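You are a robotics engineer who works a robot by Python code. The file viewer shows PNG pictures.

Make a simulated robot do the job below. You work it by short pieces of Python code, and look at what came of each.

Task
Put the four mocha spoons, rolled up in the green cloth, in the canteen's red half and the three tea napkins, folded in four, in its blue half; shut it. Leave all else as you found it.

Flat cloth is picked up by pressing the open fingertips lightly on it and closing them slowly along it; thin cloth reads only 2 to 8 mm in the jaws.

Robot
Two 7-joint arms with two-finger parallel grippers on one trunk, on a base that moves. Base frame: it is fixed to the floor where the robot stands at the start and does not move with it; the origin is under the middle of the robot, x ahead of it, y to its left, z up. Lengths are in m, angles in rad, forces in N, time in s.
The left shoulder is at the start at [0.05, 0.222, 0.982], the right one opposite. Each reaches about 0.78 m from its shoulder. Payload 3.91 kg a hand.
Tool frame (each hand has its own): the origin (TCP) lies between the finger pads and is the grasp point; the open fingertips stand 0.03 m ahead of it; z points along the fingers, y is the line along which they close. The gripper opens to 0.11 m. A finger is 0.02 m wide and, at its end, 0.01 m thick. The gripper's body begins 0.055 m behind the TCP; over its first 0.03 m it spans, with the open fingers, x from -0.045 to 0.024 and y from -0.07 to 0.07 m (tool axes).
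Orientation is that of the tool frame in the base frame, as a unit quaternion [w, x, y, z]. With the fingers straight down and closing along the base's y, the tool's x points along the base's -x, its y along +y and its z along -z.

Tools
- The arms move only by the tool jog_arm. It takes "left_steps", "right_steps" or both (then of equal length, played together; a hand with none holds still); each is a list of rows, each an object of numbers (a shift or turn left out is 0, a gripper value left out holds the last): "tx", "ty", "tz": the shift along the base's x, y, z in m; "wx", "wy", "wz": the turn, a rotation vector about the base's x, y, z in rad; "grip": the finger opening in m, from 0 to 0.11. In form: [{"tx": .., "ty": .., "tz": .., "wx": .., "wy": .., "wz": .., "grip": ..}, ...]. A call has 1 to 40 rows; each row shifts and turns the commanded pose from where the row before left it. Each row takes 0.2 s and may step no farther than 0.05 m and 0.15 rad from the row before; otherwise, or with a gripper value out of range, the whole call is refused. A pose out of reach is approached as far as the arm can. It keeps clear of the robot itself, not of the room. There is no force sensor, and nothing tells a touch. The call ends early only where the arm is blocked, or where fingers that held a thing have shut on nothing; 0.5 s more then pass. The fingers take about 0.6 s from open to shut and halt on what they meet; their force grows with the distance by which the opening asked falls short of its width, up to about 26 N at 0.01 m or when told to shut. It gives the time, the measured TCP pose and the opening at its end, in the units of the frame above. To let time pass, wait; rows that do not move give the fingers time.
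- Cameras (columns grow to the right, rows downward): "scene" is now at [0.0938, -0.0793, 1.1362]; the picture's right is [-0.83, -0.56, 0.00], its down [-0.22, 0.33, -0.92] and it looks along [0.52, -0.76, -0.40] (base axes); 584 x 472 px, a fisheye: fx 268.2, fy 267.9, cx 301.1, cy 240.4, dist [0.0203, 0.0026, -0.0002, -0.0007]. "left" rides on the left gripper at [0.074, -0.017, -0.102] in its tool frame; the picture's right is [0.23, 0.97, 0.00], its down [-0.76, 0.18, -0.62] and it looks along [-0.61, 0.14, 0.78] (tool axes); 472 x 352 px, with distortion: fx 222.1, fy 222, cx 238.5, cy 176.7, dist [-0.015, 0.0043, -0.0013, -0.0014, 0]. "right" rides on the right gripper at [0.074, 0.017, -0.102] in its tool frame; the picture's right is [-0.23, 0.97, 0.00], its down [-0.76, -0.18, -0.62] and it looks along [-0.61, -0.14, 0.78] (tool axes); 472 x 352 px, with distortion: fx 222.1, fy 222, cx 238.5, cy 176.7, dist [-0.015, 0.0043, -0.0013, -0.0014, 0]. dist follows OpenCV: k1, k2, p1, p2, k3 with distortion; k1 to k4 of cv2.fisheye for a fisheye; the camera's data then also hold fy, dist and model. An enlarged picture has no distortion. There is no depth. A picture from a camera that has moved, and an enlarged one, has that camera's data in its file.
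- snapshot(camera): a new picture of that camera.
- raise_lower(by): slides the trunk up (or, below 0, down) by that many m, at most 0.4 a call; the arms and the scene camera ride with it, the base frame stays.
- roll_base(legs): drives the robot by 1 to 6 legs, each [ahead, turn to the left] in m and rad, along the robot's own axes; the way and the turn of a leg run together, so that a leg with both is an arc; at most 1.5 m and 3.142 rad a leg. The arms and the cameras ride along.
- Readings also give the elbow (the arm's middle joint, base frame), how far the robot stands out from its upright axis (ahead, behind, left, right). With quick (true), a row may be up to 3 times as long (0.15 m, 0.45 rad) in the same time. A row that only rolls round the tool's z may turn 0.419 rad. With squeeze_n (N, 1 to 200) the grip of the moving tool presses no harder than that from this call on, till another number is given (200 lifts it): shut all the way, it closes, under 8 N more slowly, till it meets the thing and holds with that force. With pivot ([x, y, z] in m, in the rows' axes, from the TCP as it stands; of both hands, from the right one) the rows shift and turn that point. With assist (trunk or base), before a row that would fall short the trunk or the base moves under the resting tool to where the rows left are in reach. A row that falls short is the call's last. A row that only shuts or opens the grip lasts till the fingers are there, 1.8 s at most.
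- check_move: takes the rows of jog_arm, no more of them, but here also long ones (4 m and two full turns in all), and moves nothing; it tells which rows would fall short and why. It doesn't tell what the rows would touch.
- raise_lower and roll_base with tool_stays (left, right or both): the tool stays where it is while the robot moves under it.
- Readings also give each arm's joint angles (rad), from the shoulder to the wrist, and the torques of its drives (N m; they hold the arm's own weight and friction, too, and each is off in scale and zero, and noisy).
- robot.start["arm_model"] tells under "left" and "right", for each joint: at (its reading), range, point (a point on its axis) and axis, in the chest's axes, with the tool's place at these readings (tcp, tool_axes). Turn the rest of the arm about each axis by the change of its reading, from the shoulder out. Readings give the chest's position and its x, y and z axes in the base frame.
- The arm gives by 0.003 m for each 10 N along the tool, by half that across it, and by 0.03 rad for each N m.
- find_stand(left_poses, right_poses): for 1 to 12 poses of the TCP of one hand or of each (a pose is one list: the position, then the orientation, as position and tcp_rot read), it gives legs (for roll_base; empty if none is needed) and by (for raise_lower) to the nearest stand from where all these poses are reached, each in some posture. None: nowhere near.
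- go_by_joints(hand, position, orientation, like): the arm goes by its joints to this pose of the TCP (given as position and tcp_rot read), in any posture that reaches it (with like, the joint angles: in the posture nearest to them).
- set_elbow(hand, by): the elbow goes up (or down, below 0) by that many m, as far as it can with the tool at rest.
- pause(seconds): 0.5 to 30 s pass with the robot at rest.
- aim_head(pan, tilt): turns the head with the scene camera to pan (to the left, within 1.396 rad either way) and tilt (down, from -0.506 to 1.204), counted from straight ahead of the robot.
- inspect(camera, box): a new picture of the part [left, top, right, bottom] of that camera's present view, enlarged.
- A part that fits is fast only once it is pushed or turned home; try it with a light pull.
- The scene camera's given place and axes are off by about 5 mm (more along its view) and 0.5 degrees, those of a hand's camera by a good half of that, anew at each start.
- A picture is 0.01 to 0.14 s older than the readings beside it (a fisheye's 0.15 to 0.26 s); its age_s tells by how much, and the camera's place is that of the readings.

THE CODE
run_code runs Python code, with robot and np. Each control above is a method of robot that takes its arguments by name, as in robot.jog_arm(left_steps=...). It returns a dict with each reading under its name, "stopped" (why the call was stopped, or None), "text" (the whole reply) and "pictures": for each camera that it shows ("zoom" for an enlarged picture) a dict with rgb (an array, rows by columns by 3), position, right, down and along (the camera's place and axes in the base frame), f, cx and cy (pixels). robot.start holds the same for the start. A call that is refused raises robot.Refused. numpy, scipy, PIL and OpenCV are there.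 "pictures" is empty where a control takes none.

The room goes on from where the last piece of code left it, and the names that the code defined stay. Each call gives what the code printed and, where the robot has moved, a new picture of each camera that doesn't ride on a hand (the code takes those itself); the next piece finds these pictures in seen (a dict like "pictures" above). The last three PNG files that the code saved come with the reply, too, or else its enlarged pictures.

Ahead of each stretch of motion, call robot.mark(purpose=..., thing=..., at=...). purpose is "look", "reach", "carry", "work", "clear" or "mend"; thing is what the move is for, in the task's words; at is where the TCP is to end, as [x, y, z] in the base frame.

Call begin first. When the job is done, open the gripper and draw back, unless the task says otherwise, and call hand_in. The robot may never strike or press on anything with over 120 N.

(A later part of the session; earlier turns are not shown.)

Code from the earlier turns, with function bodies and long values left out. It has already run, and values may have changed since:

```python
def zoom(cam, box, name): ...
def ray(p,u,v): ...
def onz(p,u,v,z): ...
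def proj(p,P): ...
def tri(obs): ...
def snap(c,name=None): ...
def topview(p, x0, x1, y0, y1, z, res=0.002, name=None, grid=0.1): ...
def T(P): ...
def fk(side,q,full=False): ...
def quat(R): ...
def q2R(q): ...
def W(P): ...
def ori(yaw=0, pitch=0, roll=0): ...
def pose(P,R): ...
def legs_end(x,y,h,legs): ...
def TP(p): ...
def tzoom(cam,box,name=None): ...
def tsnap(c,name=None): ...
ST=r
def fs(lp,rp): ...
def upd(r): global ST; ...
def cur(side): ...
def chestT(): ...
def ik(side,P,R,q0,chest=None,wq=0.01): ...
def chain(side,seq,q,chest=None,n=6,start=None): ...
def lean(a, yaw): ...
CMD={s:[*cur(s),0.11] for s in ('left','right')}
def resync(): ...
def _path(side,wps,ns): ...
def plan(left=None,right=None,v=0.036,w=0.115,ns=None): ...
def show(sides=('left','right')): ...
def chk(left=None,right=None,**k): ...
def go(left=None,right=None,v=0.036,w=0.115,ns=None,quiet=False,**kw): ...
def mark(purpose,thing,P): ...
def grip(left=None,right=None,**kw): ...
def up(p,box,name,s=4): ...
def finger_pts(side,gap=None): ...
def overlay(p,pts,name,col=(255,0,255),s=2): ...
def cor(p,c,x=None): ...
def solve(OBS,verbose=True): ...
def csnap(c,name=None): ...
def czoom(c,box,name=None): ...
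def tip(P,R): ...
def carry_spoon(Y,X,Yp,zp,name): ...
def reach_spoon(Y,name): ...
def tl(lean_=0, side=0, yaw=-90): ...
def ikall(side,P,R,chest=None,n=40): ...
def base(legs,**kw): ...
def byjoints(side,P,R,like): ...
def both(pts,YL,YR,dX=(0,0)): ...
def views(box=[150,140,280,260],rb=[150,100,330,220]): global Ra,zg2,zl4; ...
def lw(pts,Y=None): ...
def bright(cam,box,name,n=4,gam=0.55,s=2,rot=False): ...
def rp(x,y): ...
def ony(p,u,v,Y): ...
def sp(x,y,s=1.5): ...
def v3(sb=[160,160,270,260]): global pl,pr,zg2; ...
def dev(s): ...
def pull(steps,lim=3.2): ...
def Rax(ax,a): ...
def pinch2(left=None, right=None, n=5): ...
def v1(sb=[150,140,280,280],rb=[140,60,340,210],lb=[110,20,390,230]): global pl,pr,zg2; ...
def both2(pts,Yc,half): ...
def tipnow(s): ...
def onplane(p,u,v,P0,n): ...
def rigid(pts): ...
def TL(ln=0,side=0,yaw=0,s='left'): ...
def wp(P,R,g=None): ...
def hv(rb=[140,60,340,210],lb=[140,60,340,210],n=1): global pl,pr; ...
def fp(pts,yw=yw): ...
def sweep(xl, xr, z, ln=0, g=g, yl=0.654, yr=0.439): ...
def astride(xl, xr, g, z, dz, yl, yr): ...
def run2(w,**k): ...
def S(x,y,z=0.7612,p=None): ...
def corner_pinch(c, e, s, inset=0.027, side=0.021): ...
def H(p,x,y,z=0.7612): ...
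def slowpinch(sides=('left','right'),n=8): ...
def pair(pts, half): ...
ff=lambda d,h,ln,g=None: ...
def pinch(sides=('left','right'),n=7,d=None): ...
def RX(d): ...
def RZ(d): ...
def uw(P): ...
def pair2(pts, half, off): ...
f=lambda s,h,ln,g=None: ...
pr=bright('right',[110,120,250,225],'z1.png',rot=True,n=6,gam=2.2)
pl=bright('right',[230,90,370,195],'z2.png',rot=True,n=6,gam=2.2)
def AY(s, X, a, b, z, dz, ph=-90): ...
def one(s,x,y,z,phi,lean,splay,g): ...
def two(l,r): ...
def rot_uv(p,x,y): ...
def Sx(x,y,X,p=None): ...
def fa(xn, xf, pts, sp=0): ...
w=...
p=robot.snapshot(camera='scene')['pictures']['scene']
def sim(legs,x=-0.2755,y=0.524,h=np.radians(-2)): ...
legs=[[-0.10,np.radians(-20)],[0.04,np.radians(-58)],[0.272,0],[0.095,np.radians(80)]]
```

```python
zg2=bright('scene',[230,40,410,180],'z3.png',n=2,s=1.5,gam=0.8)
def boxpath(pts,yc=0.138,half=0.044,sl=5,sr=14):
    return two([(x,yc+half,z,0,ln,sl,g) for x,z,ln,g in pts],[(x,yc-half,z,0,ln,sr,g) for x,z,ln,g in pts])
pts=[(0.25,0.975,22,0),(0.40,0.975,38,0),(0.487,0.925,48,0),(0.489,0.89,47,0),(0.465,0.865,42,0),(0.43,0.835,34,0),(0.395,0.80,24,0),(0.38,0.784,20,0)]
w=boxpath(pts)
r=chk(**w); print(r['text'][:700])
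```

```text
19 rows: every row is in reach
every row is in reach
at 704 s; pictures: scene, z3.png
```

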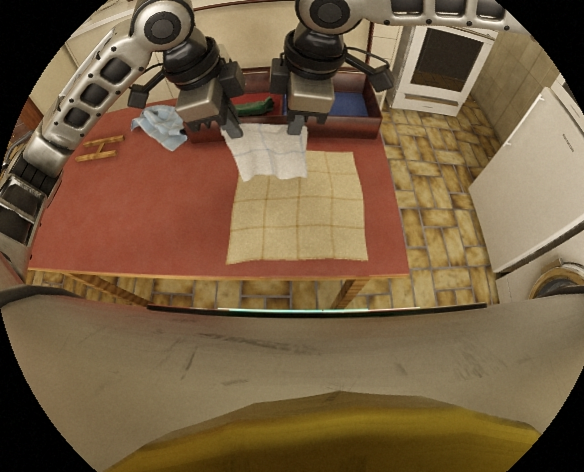

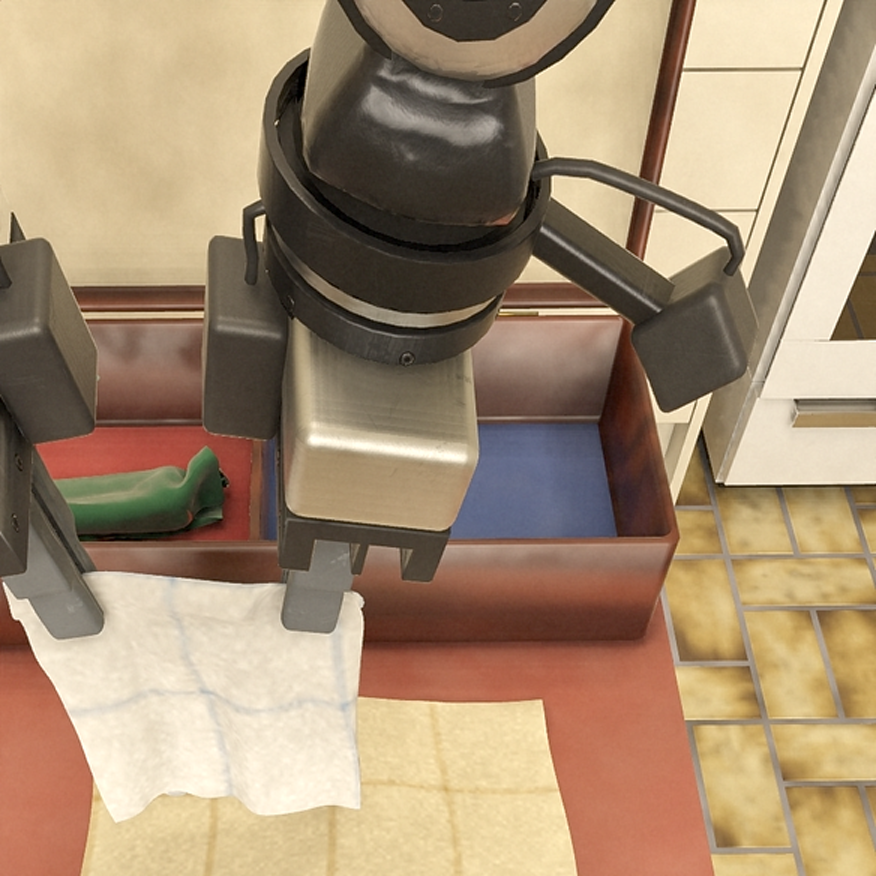

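```python
print('rim near right',S(678,541,0.83),'inner',S(668,535,0.83),'rim far right',S(622,318,0.83),'floor far right',S(600,422,0.769),'divider',S(256,538,0.82),S(258,440,0.82),'base near right',S(645,640,0.76))
print('hem',Sx(355,808,0.175),Sx(115,822,0.175))
```

```text
rim near right [0.3253 0.0214 0.83  ] inner [0.3299 0.0261 0.83  ] rim far right [0.5174 0.0286 0.83  ] floor far right [0.5114 0.0285 0.769 ] divider [0.3415 0.2471 0.82  ] [0.422  0.2484 0.82  ] base near right [0.3277 0.0195 0.76  ]
hem [0.175  0.1943 0.8001] [0.175  0.3161 0.7897]
at 704 s; pictures: none, as the robot has not moved
```

```python
mark('carry','white tea napkin',[0.37,0.138,0.81])
w=two([(0.25,0.245,0.97,0,22,7,0),(0.39,0.184,0.97,0,36,5,0),(0.462,0.182,0.945,0,44,5,0),(0.484,0.182,0.905,0,46,5,0)],
      [(0.25,0.157,0.97,0,22,12,0),(0.39,0.096,0.97,0,36,14,0),(0.462,0.094,0.945,0,44,14,0),(0.484,0.094,0.905,0,46,14,0)])
r=chk(**w)
if 'every row' in r['text']:
    go(**w,v=0.032)
    hv([80,20,400,340],[80,20,400,340])
    zg2=bright('scene',[230,40,410,180],'z3.png',n=2,s=1.5,gam=0.8)
```

```text
13 rows: every row is in reach
  !! ["left joints allow a turn about the tool's z of: [2.443, -4.189]", "right joints allow a turn about the tool's z of: [4.712, -2.269]"]
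t 707.2 rows 14
  left P [0.4626 0.1847 0.9257] dP [ 0.1  0.1 -0.1] dR 0.004 gap 0.0024 q [ 1.35 -0.06 -1.27  0.71  0.66 -0.97 -0.71] tau [23.51, -0.92, 2.27, 1.54, -0.62, 0.61, 0.1]
  right P [0.4628 0.0866 0.925 ] dP [-0.2 -0.1 -0.2] dR 0.002 gap 0.0024 q [ 1.62  0.34 -1.94  1.02  1.37 -0.54 -0.76] tau [15.43, 0.06, 5.76, -1.47, -0.2, 0.53, -0.07]
at 708 s; pictures: scene, z1.png, z2.png, z3.png
```

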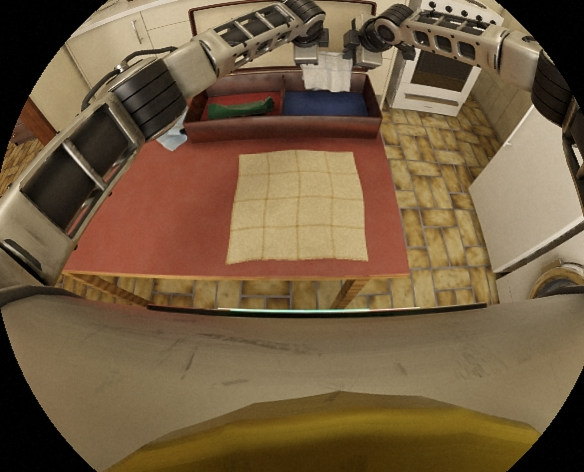

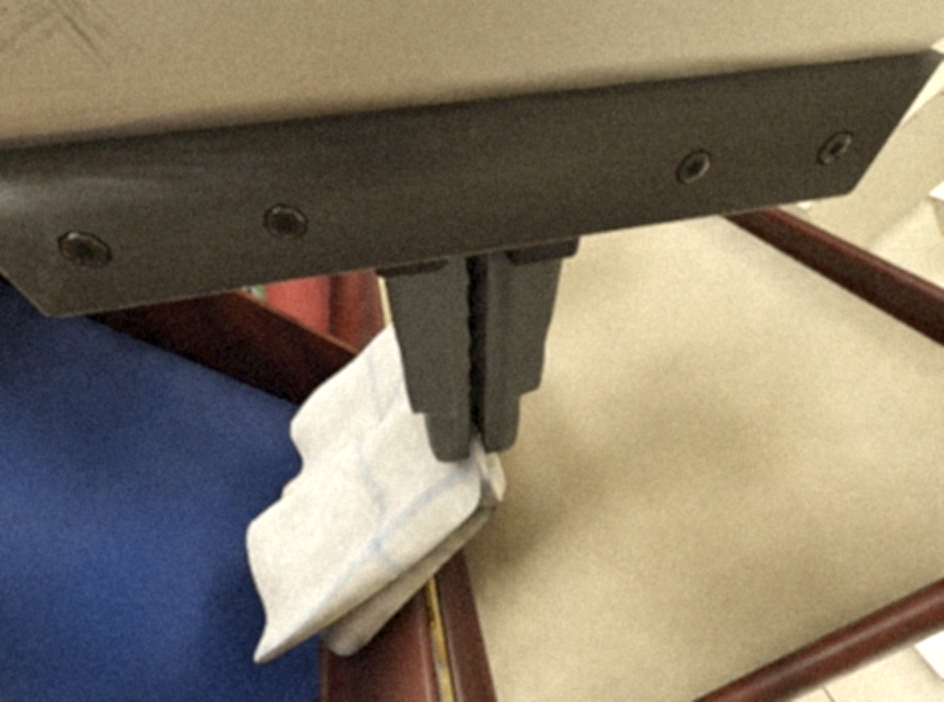

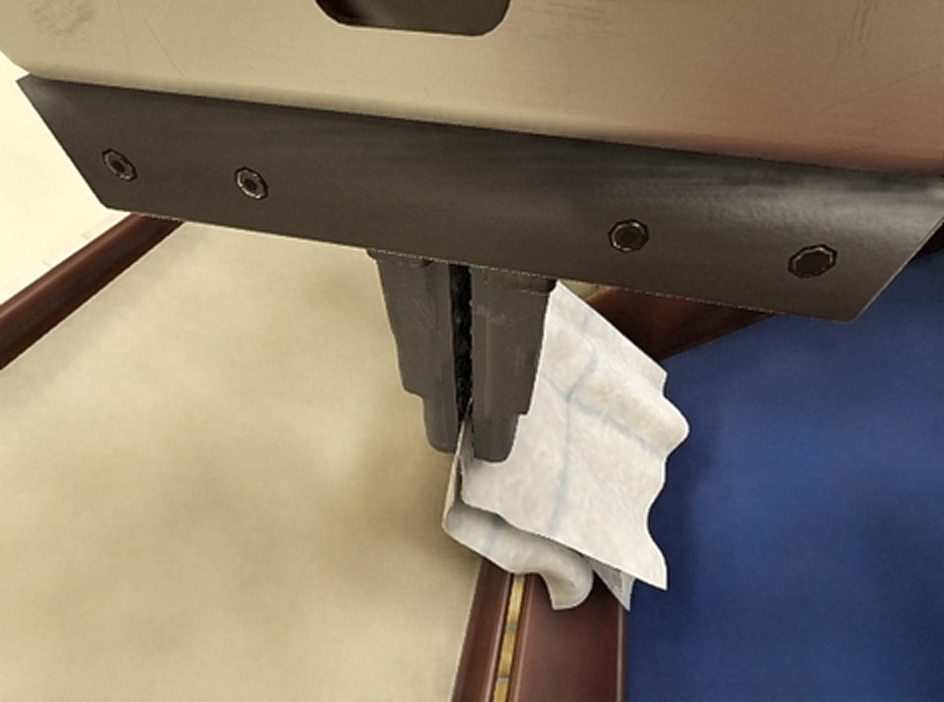

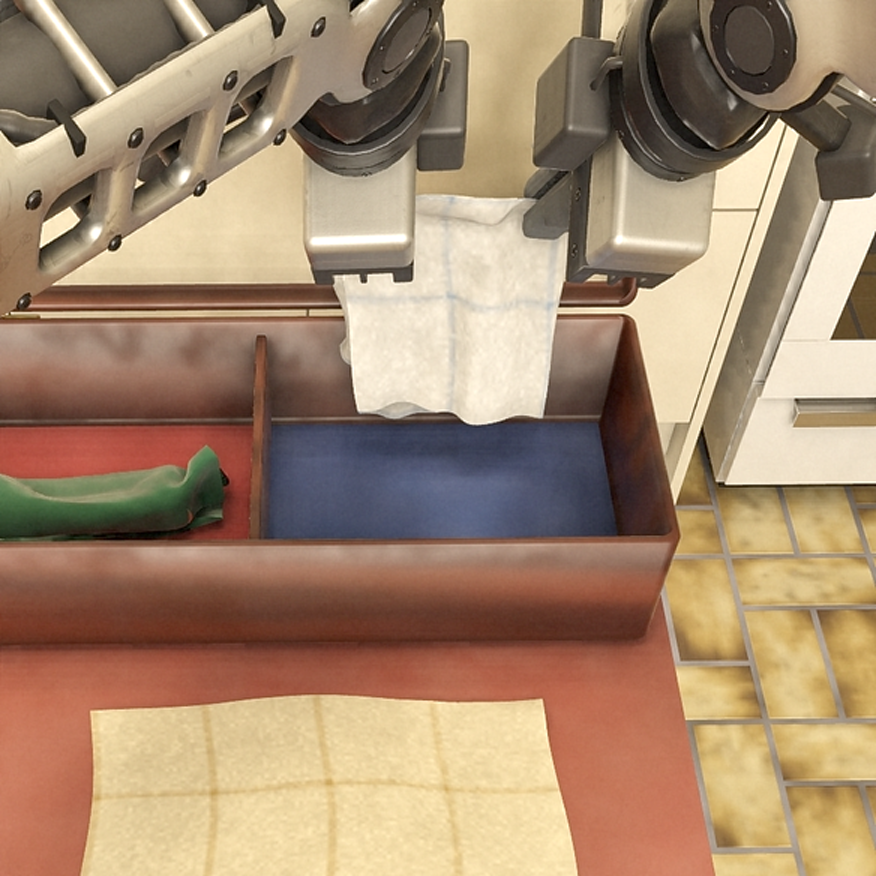

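```python
pts=[(0.484,0.879,46,0)]+[(0.484-0.106*np.sin(np.radians(a)),0.769+0.104*np.cos(np.radians(a)),ln,0) for a,ln in ((12,44),(25,41),(38,37),(50,32),(62,27),(73,23),(81,21))]
print(np.round(pts,3))
w=boxpath(pts)
r=chk(**w)
if 'every row' in r['text']:
    go(**w,ns=[2,2,2,1,1,1,1,1])
    hv([80,20,400,340],[80,20,400,340])
    zg2=bright('scene',[230,40,410,180],'z3.png',n=2,s=1.5,gam=0.8)
```

```text
[[ 0.484  0.879 46.     0.   ]
 [ 0.462  0.871 44.     0.   ]
 [ 0.439  0.863 41.     0.   ]
 [ 0.419  0.851 37.     0.   ]
 [ 0.403  0.836 32.     0.   ]
 [ 0.39   0.818 27.     0.   ]
 [ 0.383  0.799 23.     0.   ]
 [ 0.379  0.785 21.     0.   ]]
8 rows: every row is in reach
  !! ["left joints allow a turn about the tool's z of: [2.269, -4.189]", "right joints allow a turn about the tool's z of: [3.84, -2.094]"]
t 710.3 rows 11
  left P [0.3684 0.1845 0.8138] dP [-0.2 -0.1  0.6] dR 0.002 gap 0.0024 q [ 1.18 -0.   -1.26  0.84  0.86 -1.22 -0.74] tau [21.59, -1.07, 2.53, 2.06, -0.29, 0.28, 0.02]
  right P [0.3684 0.0865 0.8126] dP [-0.5 -0.2  0.2] dR 0.008 gap 0.0024 q [ 1.49  0.39 -1.92  1.13  1.6  -0.75 -0.85] tau [14.86, 0.34, 5.45, -0.15, -0.2, 0.53, 0.03]
at 710 s; pictures: scene, z1.png, z2.png, z3.png
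```

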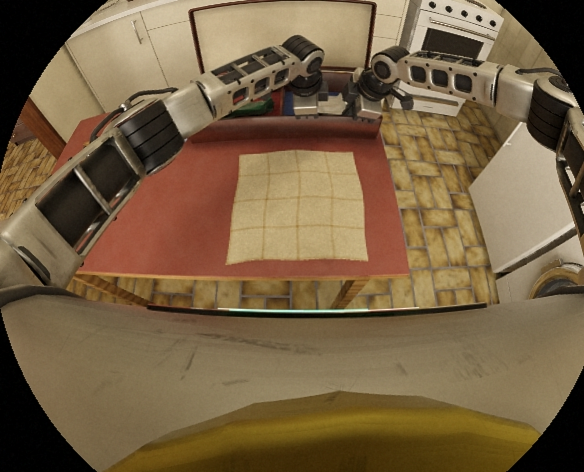

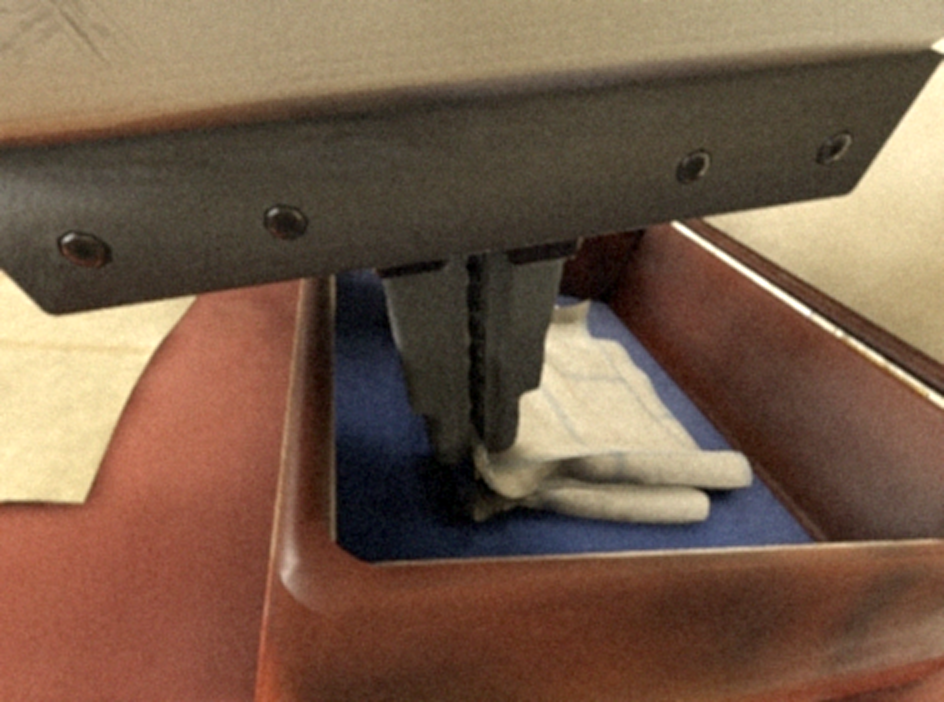

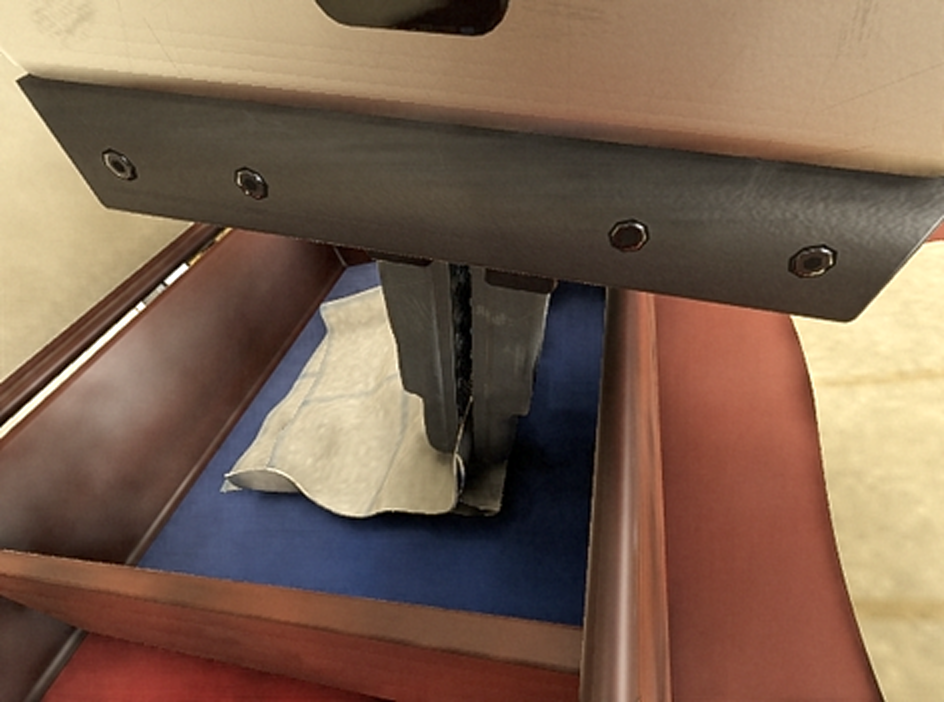

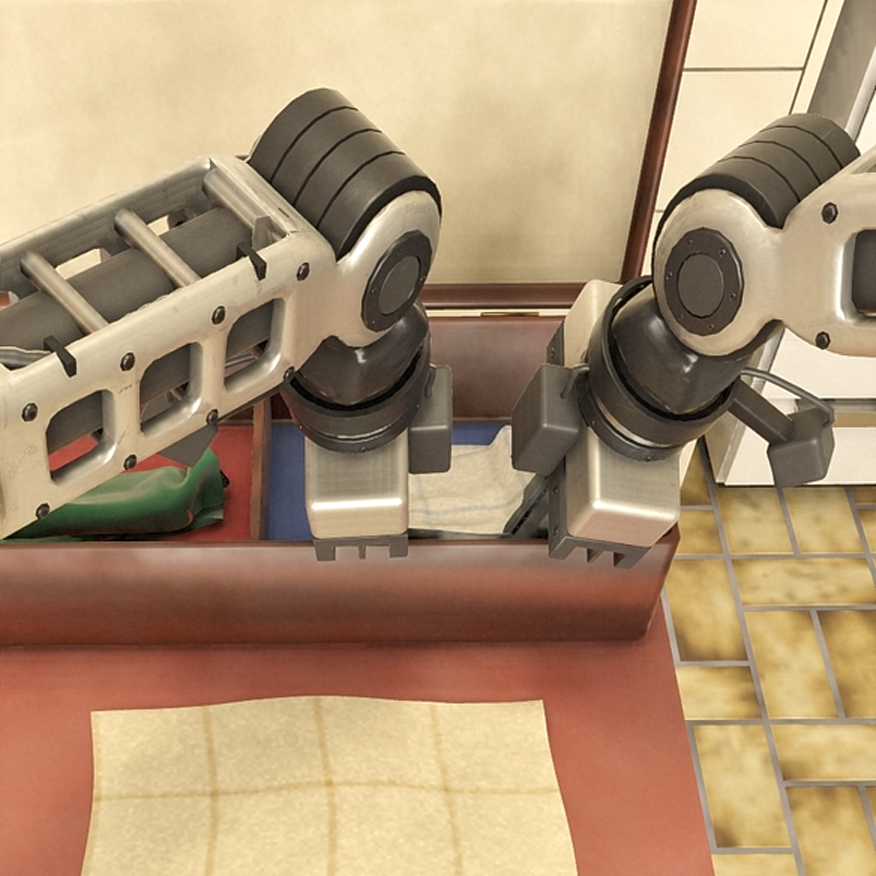

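```python
pts=[(0.377,0.785,18,0.013),(0.372,0.786,13,0.014),(0.367,0.791,9,0.014),(0.362,0.802,9,0.014),(0.357,0.82,11,0.014),(0.355,0.865,14,0.02)]
w=boxpath(pts)
r=chk(**w); print(r['text'][:300])
if 'every row' in r['text']:
    mark('clear','white tea napkin',[0.35,0.138,0.89])
    go(**w,ns=[2,1,1,1,1,2])
    hv([80,20,400,340],[80,20,400,340])
    zg2=bright('scene',[230,40,410,180],'z3.png',n=2,s=1.5,gam=0.8)
```

```text
7 rows: every row is in reach
every row is in reach
  !! ["left joints allow a turn about the tool's z of: [2.269, -4.189]", "right joints allow a turn about the tool's z of: [4.014, -2.094]"]
t 712.4 rows 8
  left P [0.3476 0.1853 0.8942] dP [-0.2  0.7  0.2] dR 0.003 gap 0.0206 q [ 1.29  0.02 -1.16  0.96  0.98 -1.49 -0.74] tau [22.63, -1.71, 2.96, 2.26, -0.19, 0.31, 0.11]
  right P [0.3476 0.0872 0.894 ] dP [-0.3  0.4  0.8] dR 0.005 gap 0.0203 q [ 1.64  0.44 -1.86  1.22  1.74 -1.01 -0.85] tau [13.9, -0.74, 6.17, -0.81, 0.08, 0.32, -0.06]
at 712 s; pictures: scene, z1.png, z2.png, z3.png
```

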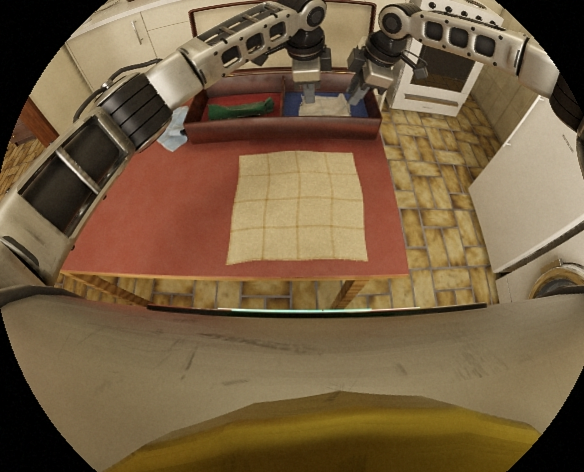

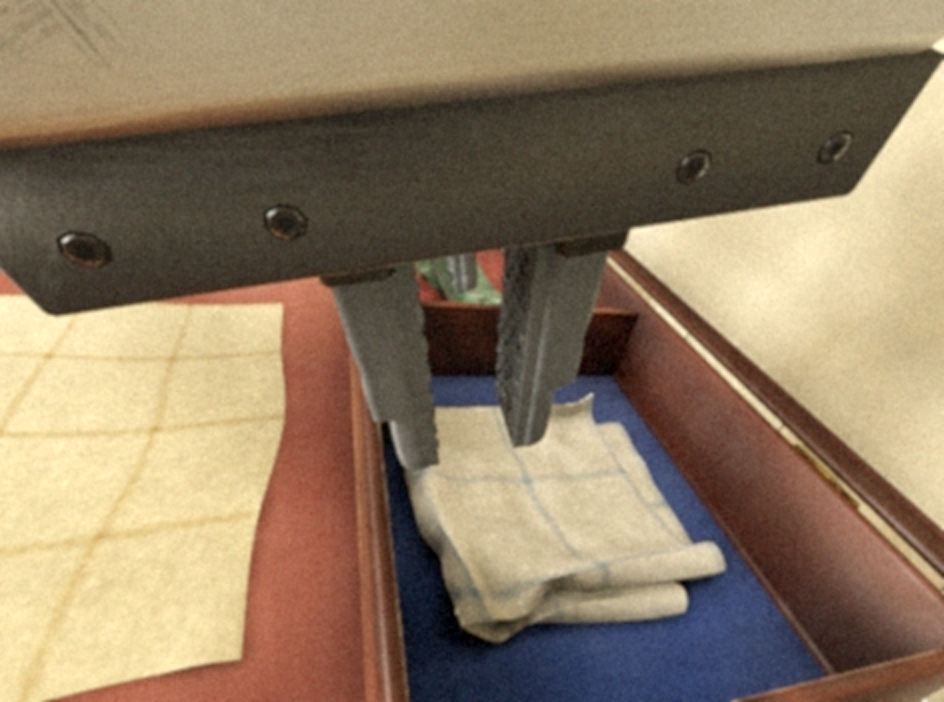

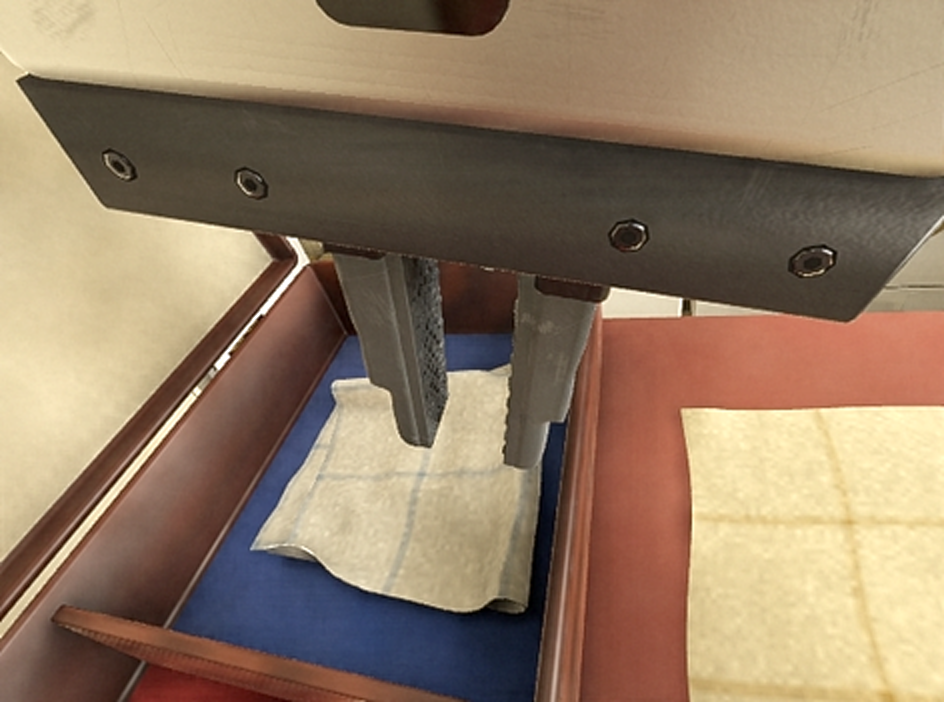

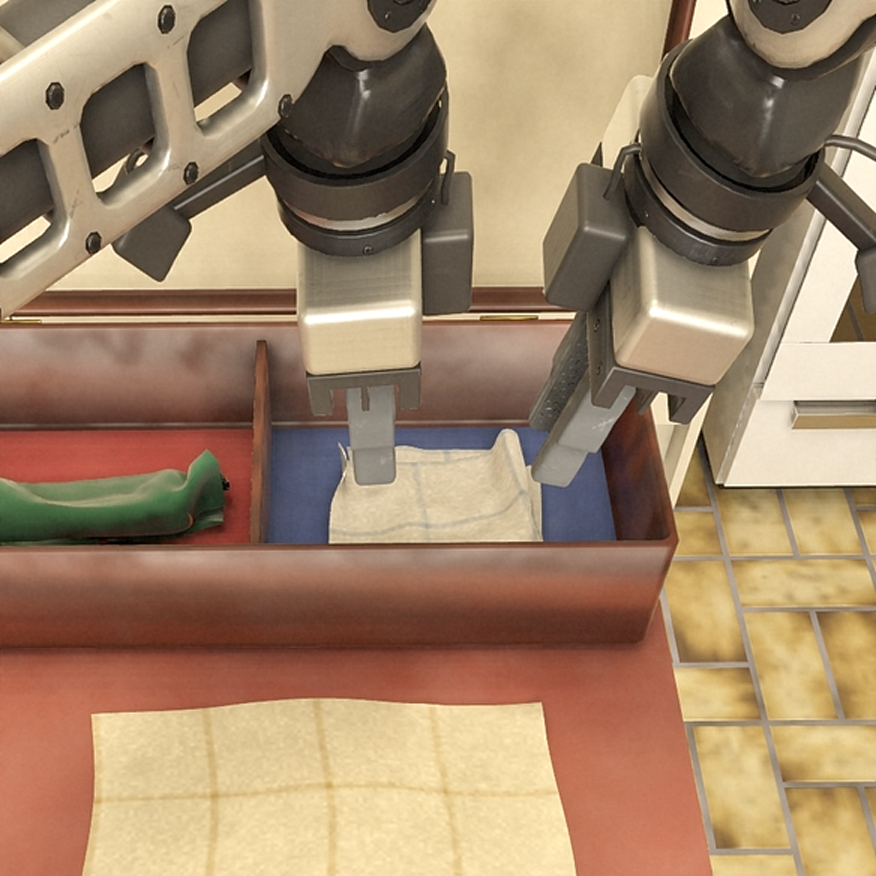

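```python
zg2=bright('scene',[210,130,390,280],'z3.png',n=2,s=1.5,gam=1.3)
print(T(ST['left_elbow']),T(ST['right_elbow']))
```

```text
[0.1002 0.405  1.045 ] [ 0.0843 -0.1352  1.134 ]
at 712 s; pictures: z3.png
```

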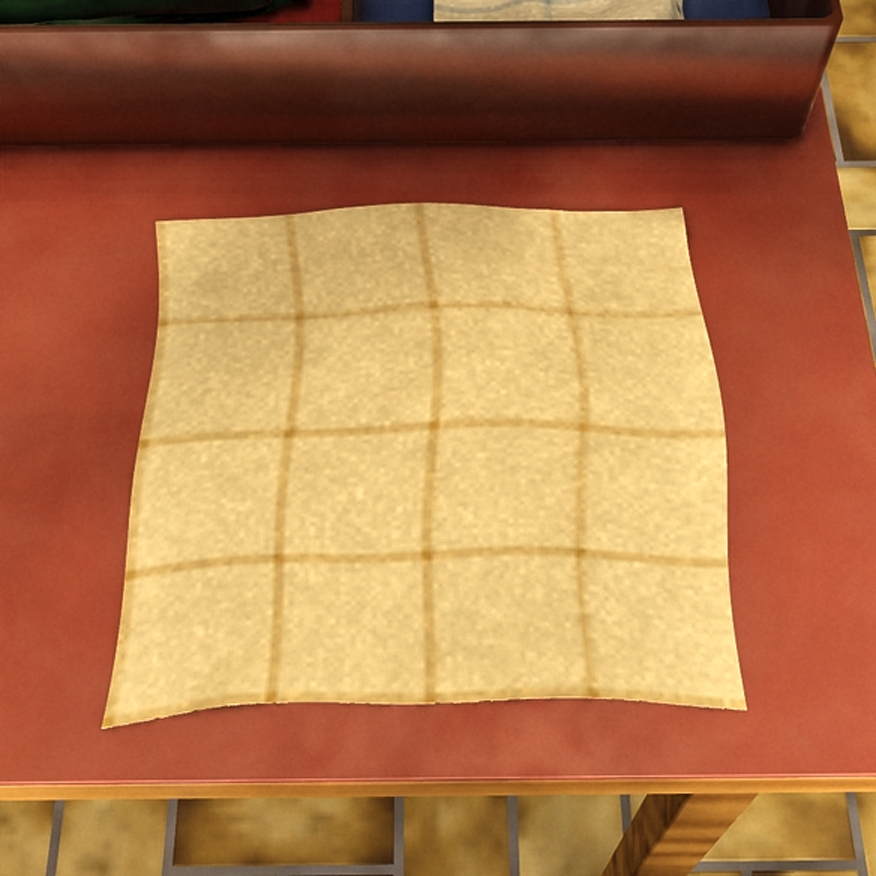

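```python
a=S(431,703); b=S(420,204); print(a,b,S(430,675),S(423,228),S(433,427),[S(*q) for q in [(102,728),(747,710),(683,208),(156,221)]])
mark('reach','yellow tea napkin',[0.155,0.21,0.79])
w=two([(0.30,0.215,0.865,-25,6,3,0.03),(0.275,0.215,0.83,-70,0,0,0.042),(b[0]-0.017,b[1],0.785,-87,0,0,0.046)],
      [(0.22,0.08,0.865,-20,5,8,0.03),(0.09,0.15,0.83,-65,0,2,0.042),(a[0]+0.013,a[1],0.785,-90,0,0,0.046)])
r=chk(**w); print(r['text'][:300])
if 'every row' in r['text']:
    go(**w)
    hv([80,20,400,300],[80,20,400,300])
```

```text
[0.022  0.2087 0.7612] [0.2839 0.2146 0.7612] [0.0342 0.2092 0.7612] [0.2687 0.2131 0.7612] [0.1538 0.208  0.7612] [array([0.0119, 0.3408, 0.7612]), array([0.0185, 0.0812, 0.7612]), array([0.2806, 0.0848, 0.7612]), array([0.2739, 0.3444, 0.7612])]
15 rows: every row is in reach
every row is in reach
  !! ["left joints allow a turn about the tool's z of: [0.873, -5.585]", "right joints allow a turn about the tool's z of: [1.047, -4.887]"]
t 716.0 rows 15
  left P [0.2666 0.2146 0.815 ] dP [-0.3 -0.1  0. ] dR 0.005 gap 0.0455 q [ 1.21  0.15 -1.36  1.16  1.18 -1.56 -2.11] tau [21.43, -0.75, 3.28, 1.96, 0.05, -0.14, 0.03]
  right P [0.0348 0.2088 0.815 ] dP [-0.2  0.1 -0. ] dR 0.004 gap 0.0462 q [ 1.64  0.1  -2.03  2.02  1.43 -1.14  1.92] tau [10.14, 0.54, 5.66, 1.12, -0.04, 0.16, -0.05]
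at 716 s; pictures: scene, z1.png, z2.png
```

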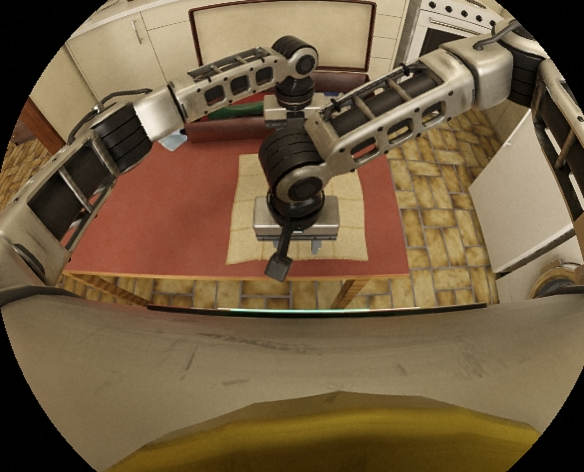

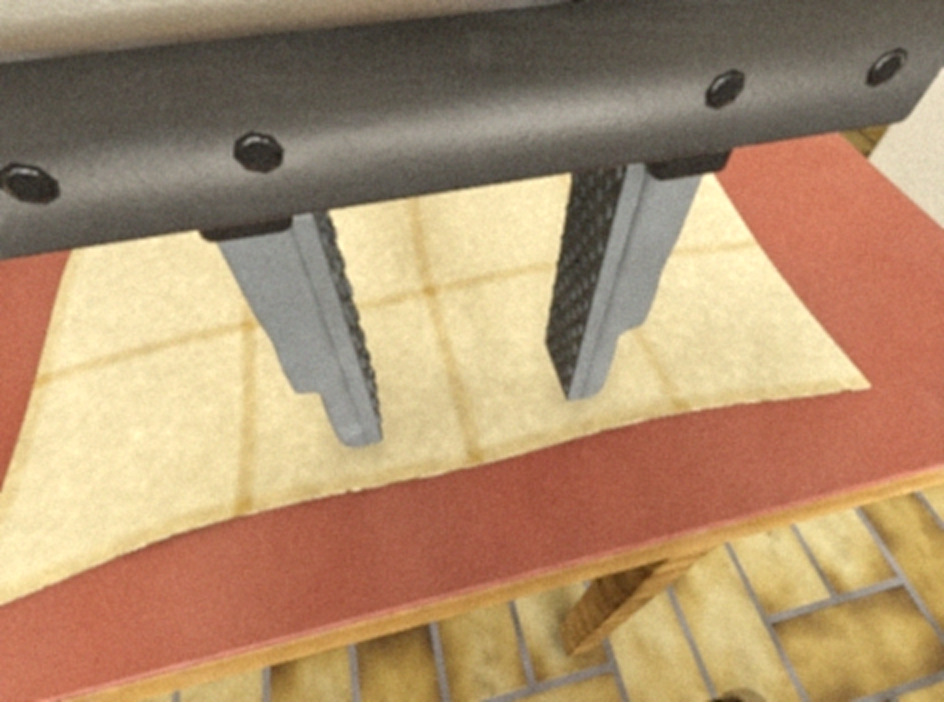

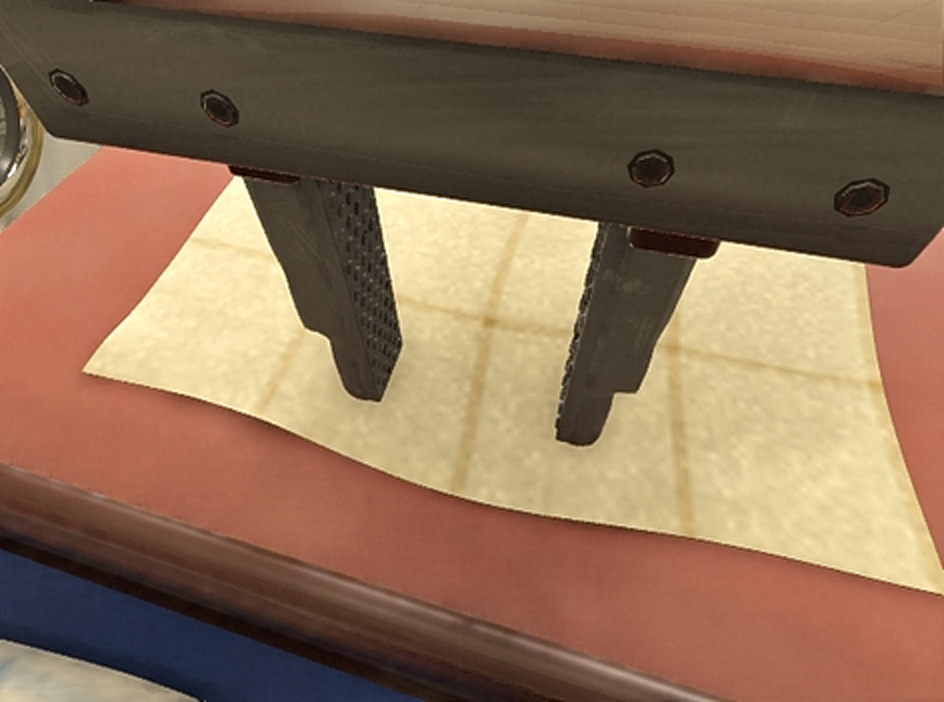

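```python
a0,a1=H(pr,475,464),H(pr,463,408); b0,b1=H(pl,456,494),H(pl,467,440); print(a0,a1,b0,b1)
def online(p,q,x): t=(x-p[0])/(q[0]-p[0]); return p[1]+t*(q[1]-p[1])
xn=a0[0]+0.0135; xf=b0[0]-0.0135; yn=online(a0,a1,xn)-0.0005; yf=online(b0,b1,xf)-0.0002
print(xn,yn,xf,yf)
def close2(sides,d,steps=(0.036,0.027,0.018,0.009,0.0),**kw):
    n=len(steps); w={}
    for s in sides:
        P,R,g=CMD[s]; w[s]=[(P+np.array(d[s])*(i+1)/n,R,gg) for i,gg in enumerate(steps)]
    return go(**w,ns=[1]*n,**kw)
if abs(yn-0.209)<0.004 and abs(yf-0.2135)<0.004:
    w=two([(xf,yf,0.765,-87,0,0,0.046),(xf,yf,0.7595,-87,0,0,0.046)],[(xn,yn,0.765,-90,0,0,0.046),(xn,yn,0.7595,-90,0,0,0.046)])
    go(**w,ns=[2,1],quiet=True)
    mark('work','yellow tea napkin',[0.152,0.22,0.79])
    close2(('left','right'),{'left':[0,0.010,0],'right':[0,0.014,0]})
    hv([80,20,400,300],[80,20,400,300])
```

```text
[0.0243 0.2099 0.7612] [0.0429 0.2094 0.7612] [0.2872 0.214  0.7612] [0.2706 0.2123 0.7612]
0.03784815141004059 0.2089937306778104 0.2736881197604078 0.212392583604382
  !! ["left joints allow a turn about the tool's z of: [0.873, -5.585]", "right joints allow a turn about the tool's z of: [1.571, -4.887]"]
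  !! ["left joints allow a turn about the tool's z of: [0.873, -5.585]", "right joints allow a turn about the tool's z of: [1.571, -4.887]"]
t 718.3 rows 5
  left P [0.2737 0.221  0.7912] dP [-0.  -1.4  1.7] dR 0.004 gap 0.0021 q [ 1.18  0.14 -1.37  1.09  1.16 -1.51 -2.16] tau [18.2, 0.22, 2.56, 0.93, -0.17, -0.3, 0.02]
  right P [0.0376 0.2227 0.7914] dP [-0.2 -0.3  1.9] dR 0.005 gap 0.0021 q [ 1.59  0.05 -2.07  1.94  1.4  -1.11  1.91] tau [8.76, -1.13, 4.27, 1.15, -0.05, 0.35, 0.02]
at 718 s; pictures: scene, z1.png, z2.png
```

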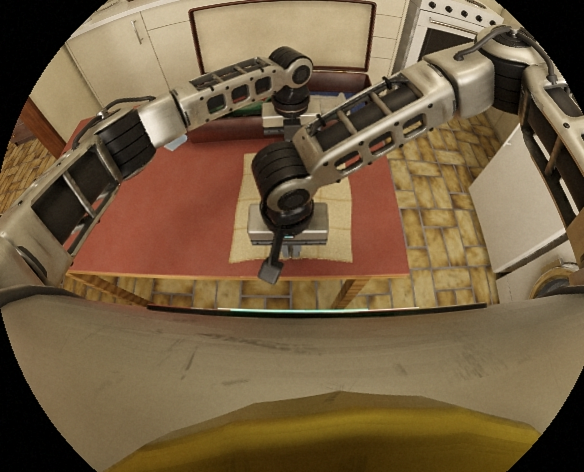

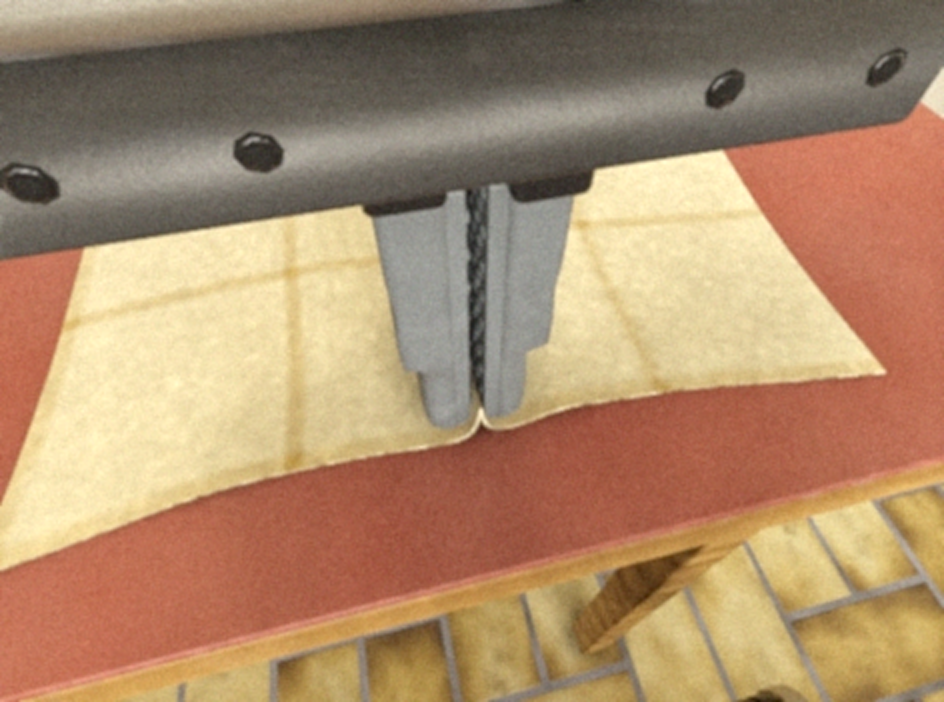

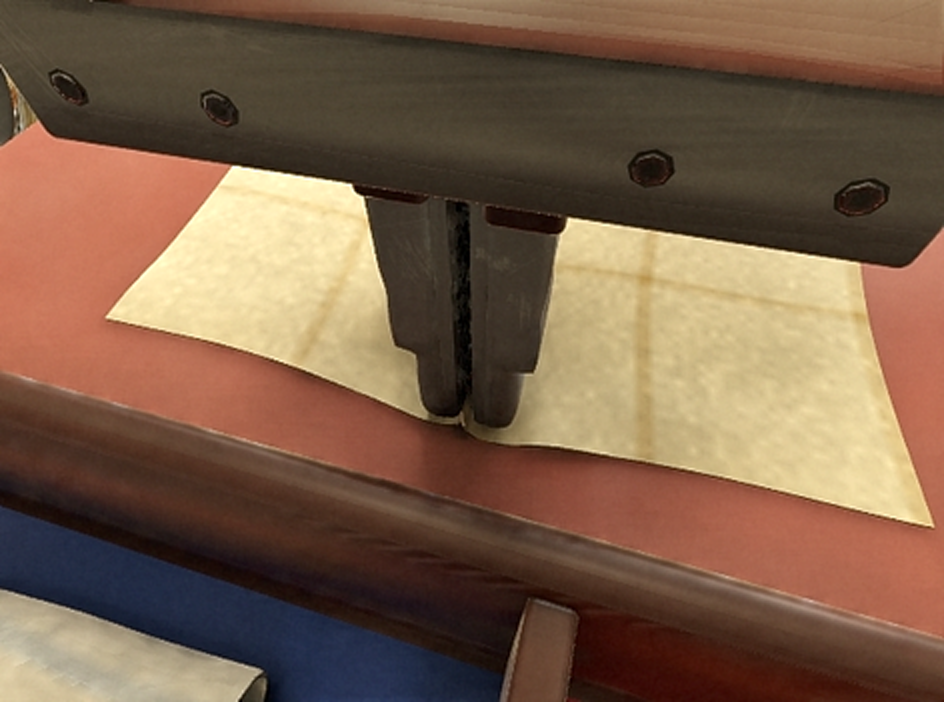

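```python
w1=two([(0.2737,0.2224,0.785,-89,0,0,0),(0.269,0.232,0.84,-90,-3,-2,0)],[(0.0378,0.223,0.785,-90,0,0,0),(0.033,0.232,0.84,-90,-3,0,0)])
ptsA=[(0.265,0.882,-10,0),(0.325,0.887,-19,0),(0.372,0.881,-24,0)]
ptsB=[(0.352,0.864,-26,0),(0.322,0.848,-29,0),(0.277,0.812,-33,0),(0.254,0.789,-36,0),(0.242,0.780,-38,0),(0.228,0.777,-38,0)]
wA=fa(0.027,0.2625,ptsA,sp=-4); wB=fa(0.027,0.2625,ptsB,sp=-4)
P,R,g=wB['left'][-1]; print('cam',P+R@np.array([0.074,-0.017,-0.102]),[np.round(P+R@np.array([x,y,-0.055]),3) for x in (-0.045,0.024) for y in (-0.07,0.07)])
wall={k:w1[k]+wA[k]+wB[k] for k in w1}
r=chk(**wall); print(r['text'][:300])
if 'every row' in r['text']:
    go(**{k:w1[k]+wA[k] for k in w1},v=0.024)
    hv([80,20,400,340],[80,20,400,340])
```

```text
cam [0.3271 0.1571 0.8953] [array([0.212, 0.233, 0.884]), array([0.212, 0.123, 0.798]), array([0.281, 0.23 , 0.888]), array([0.281, 0.12 , 0.802])]
16 rows: every row is in reach
every row is in reach
  !! ["left joints allow a turn about the tool's z of: [0.873, -5.061]", "right joints allow a turn about the tool's z of: [1.047, -4.887]"]
t 721.4 rows 13
  left P [0.26   0.3605 0.908 ] dP [-0.4  0.7 -0.3] dR 0.003 gap 0.0021 q [ 1.57  0.44 -1.68  1.49  1.31 -1.79 -2.1 ] tau [19.85, 0.06, 3.69, -1.05, -0.42, -0.43, -0.02]
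  right P [0.0261 0.36   0.9092] dP [-0.9  0.2  0.8] dR 0.007 gap 0.0021 q [ 1.67 -0.07 -1.75  1.87  1.45 -0.97  1.98] tau [9.36, 0.82, 6.67, -0.07, -0.22, 0.57, 0.0]
at 723 s; pictures: scene, z1.png, z2.png
```

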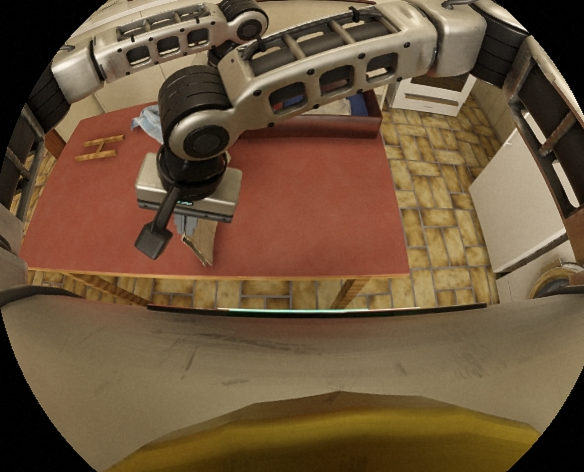

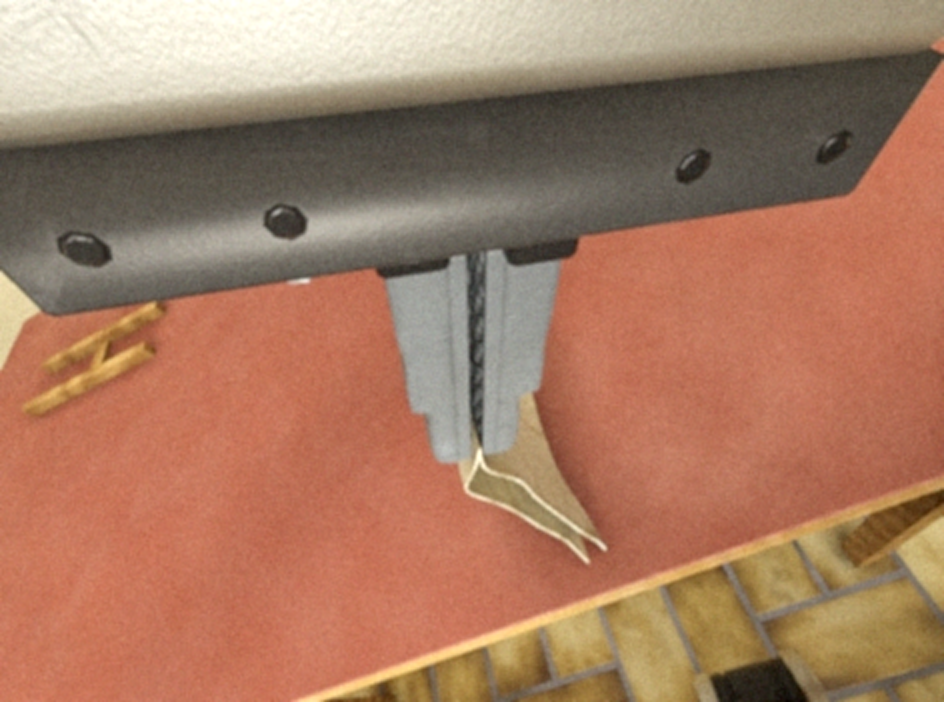

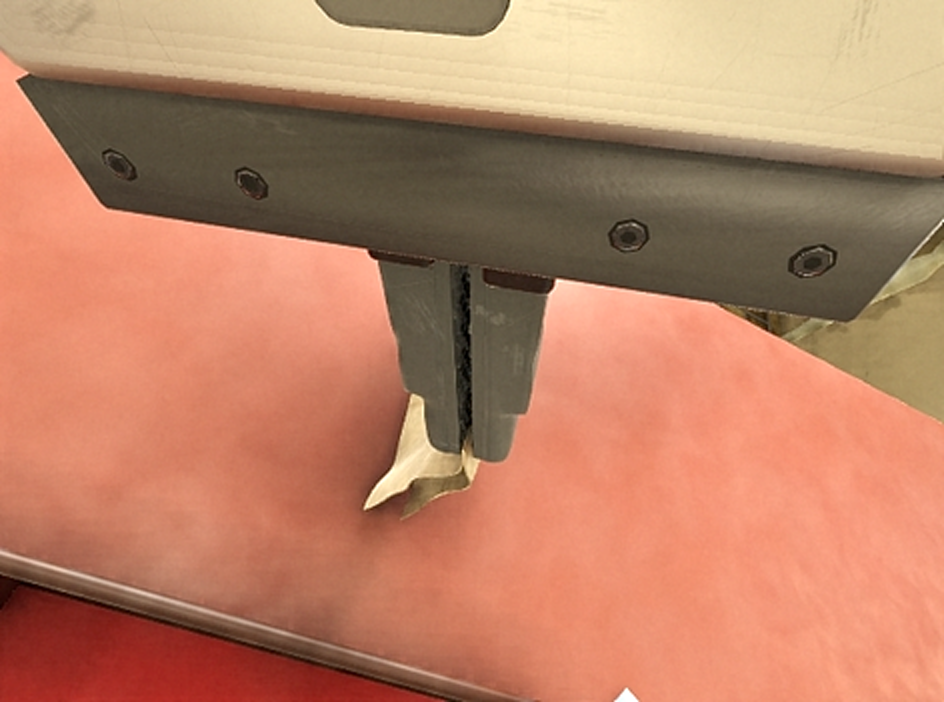

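```python
mark('work','yellow tea napkin',[0.145,0.21,0.80])
slip=fa(0.027,0.2625,[(0.226,0.7765,-36,0.012),(0.220,0.775,-33,0.018),(0.206,0.775,-28,0.02),(0.192,0.781,-22,0.022),(0.188,0.81,-10,0.03)],sp=-4)
hov=pair([(0.145,0.235,0.825,-55,0,3,0.04,0.09),(0.145,0.272,0.815,0,0,7,0.046,0.056)],0.06)
r=chk(**{k:wB[k]+slip[k]+hov[k] for k in wB})
if 'every row' in r['text']:
    go(**wB,v=0.024)
    hv([80,20,400,340],[80,20,400,340])
    mark('clear','yellow tea napkin',[0.145,0.272,0.845])
    go(**{k:slip[k]+hov[k] for k in wB})
    hv([60,20,420,290],[60,20,420,290])
    zg2=bright('scene',[150,100,390,290],'z3.png',n=1,s=1.5,gam=1.3)
```

```text
28 rows: every row is in reach
  !! ["left joints allow a turn about the tool's z of: [0.873, -5.236]", "right joints allow a turn about the tool's z of: [2.269, -6.283]"]
t 725.4 rows 11
  left P [0.2598 0.2095 0.8003] dP [-0.6 -0.  -0.3] dR 0.001 gap 0.0021 q [ 1.3  -0.31 -1.85  0.62  1.15 -1.77 -2.16] tau [20.12, -1.64, 1.75, -0.39, -0.53, -0.67, 0.08]
  right P [0.0263 0.2102 0.8012] dP [-0.7  0.7  0.6] dR 0.009 gap 0.0021 q [ 1.4   0.55 -2.08  2.21  0.84 -0.56  1.93] tau [8.74, -0.5, 5.32, 3.1, -0.13, 0.57, 0.02]
  !! ["left joints allow a turn about the tool's z of: [2.618, -3.665]", "right joints allow a turn about the tool's z of: [3.142, -2.793]"]
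t 729.9 rows 21
  left P [0.1445 0.3313 0.8445] dP [-0.5 -0.4 -0.3] dR 0.003 gap 0.0465 q [ 1.17  0.79 -1.39  2.    1.31 -1.48 -0.38] tau [15.87, 0.57, 3.76, 1.26, 0.07, -0.13, 0.01]
  right P [0.1443 0.2122 0.8449] dP [-0.7 -0.1  0.1] dR 0.005 gap 0.0462 q [ 1.71  0.2  -2.01  1.74  1.65 -1.03 -0.1 ] tau [11.48, 0.0, 5.81, -0.07, -0.1, 0.18, 0.05]
at 730 s; pictures: scene, z1.png, z2.png, z3.png
```

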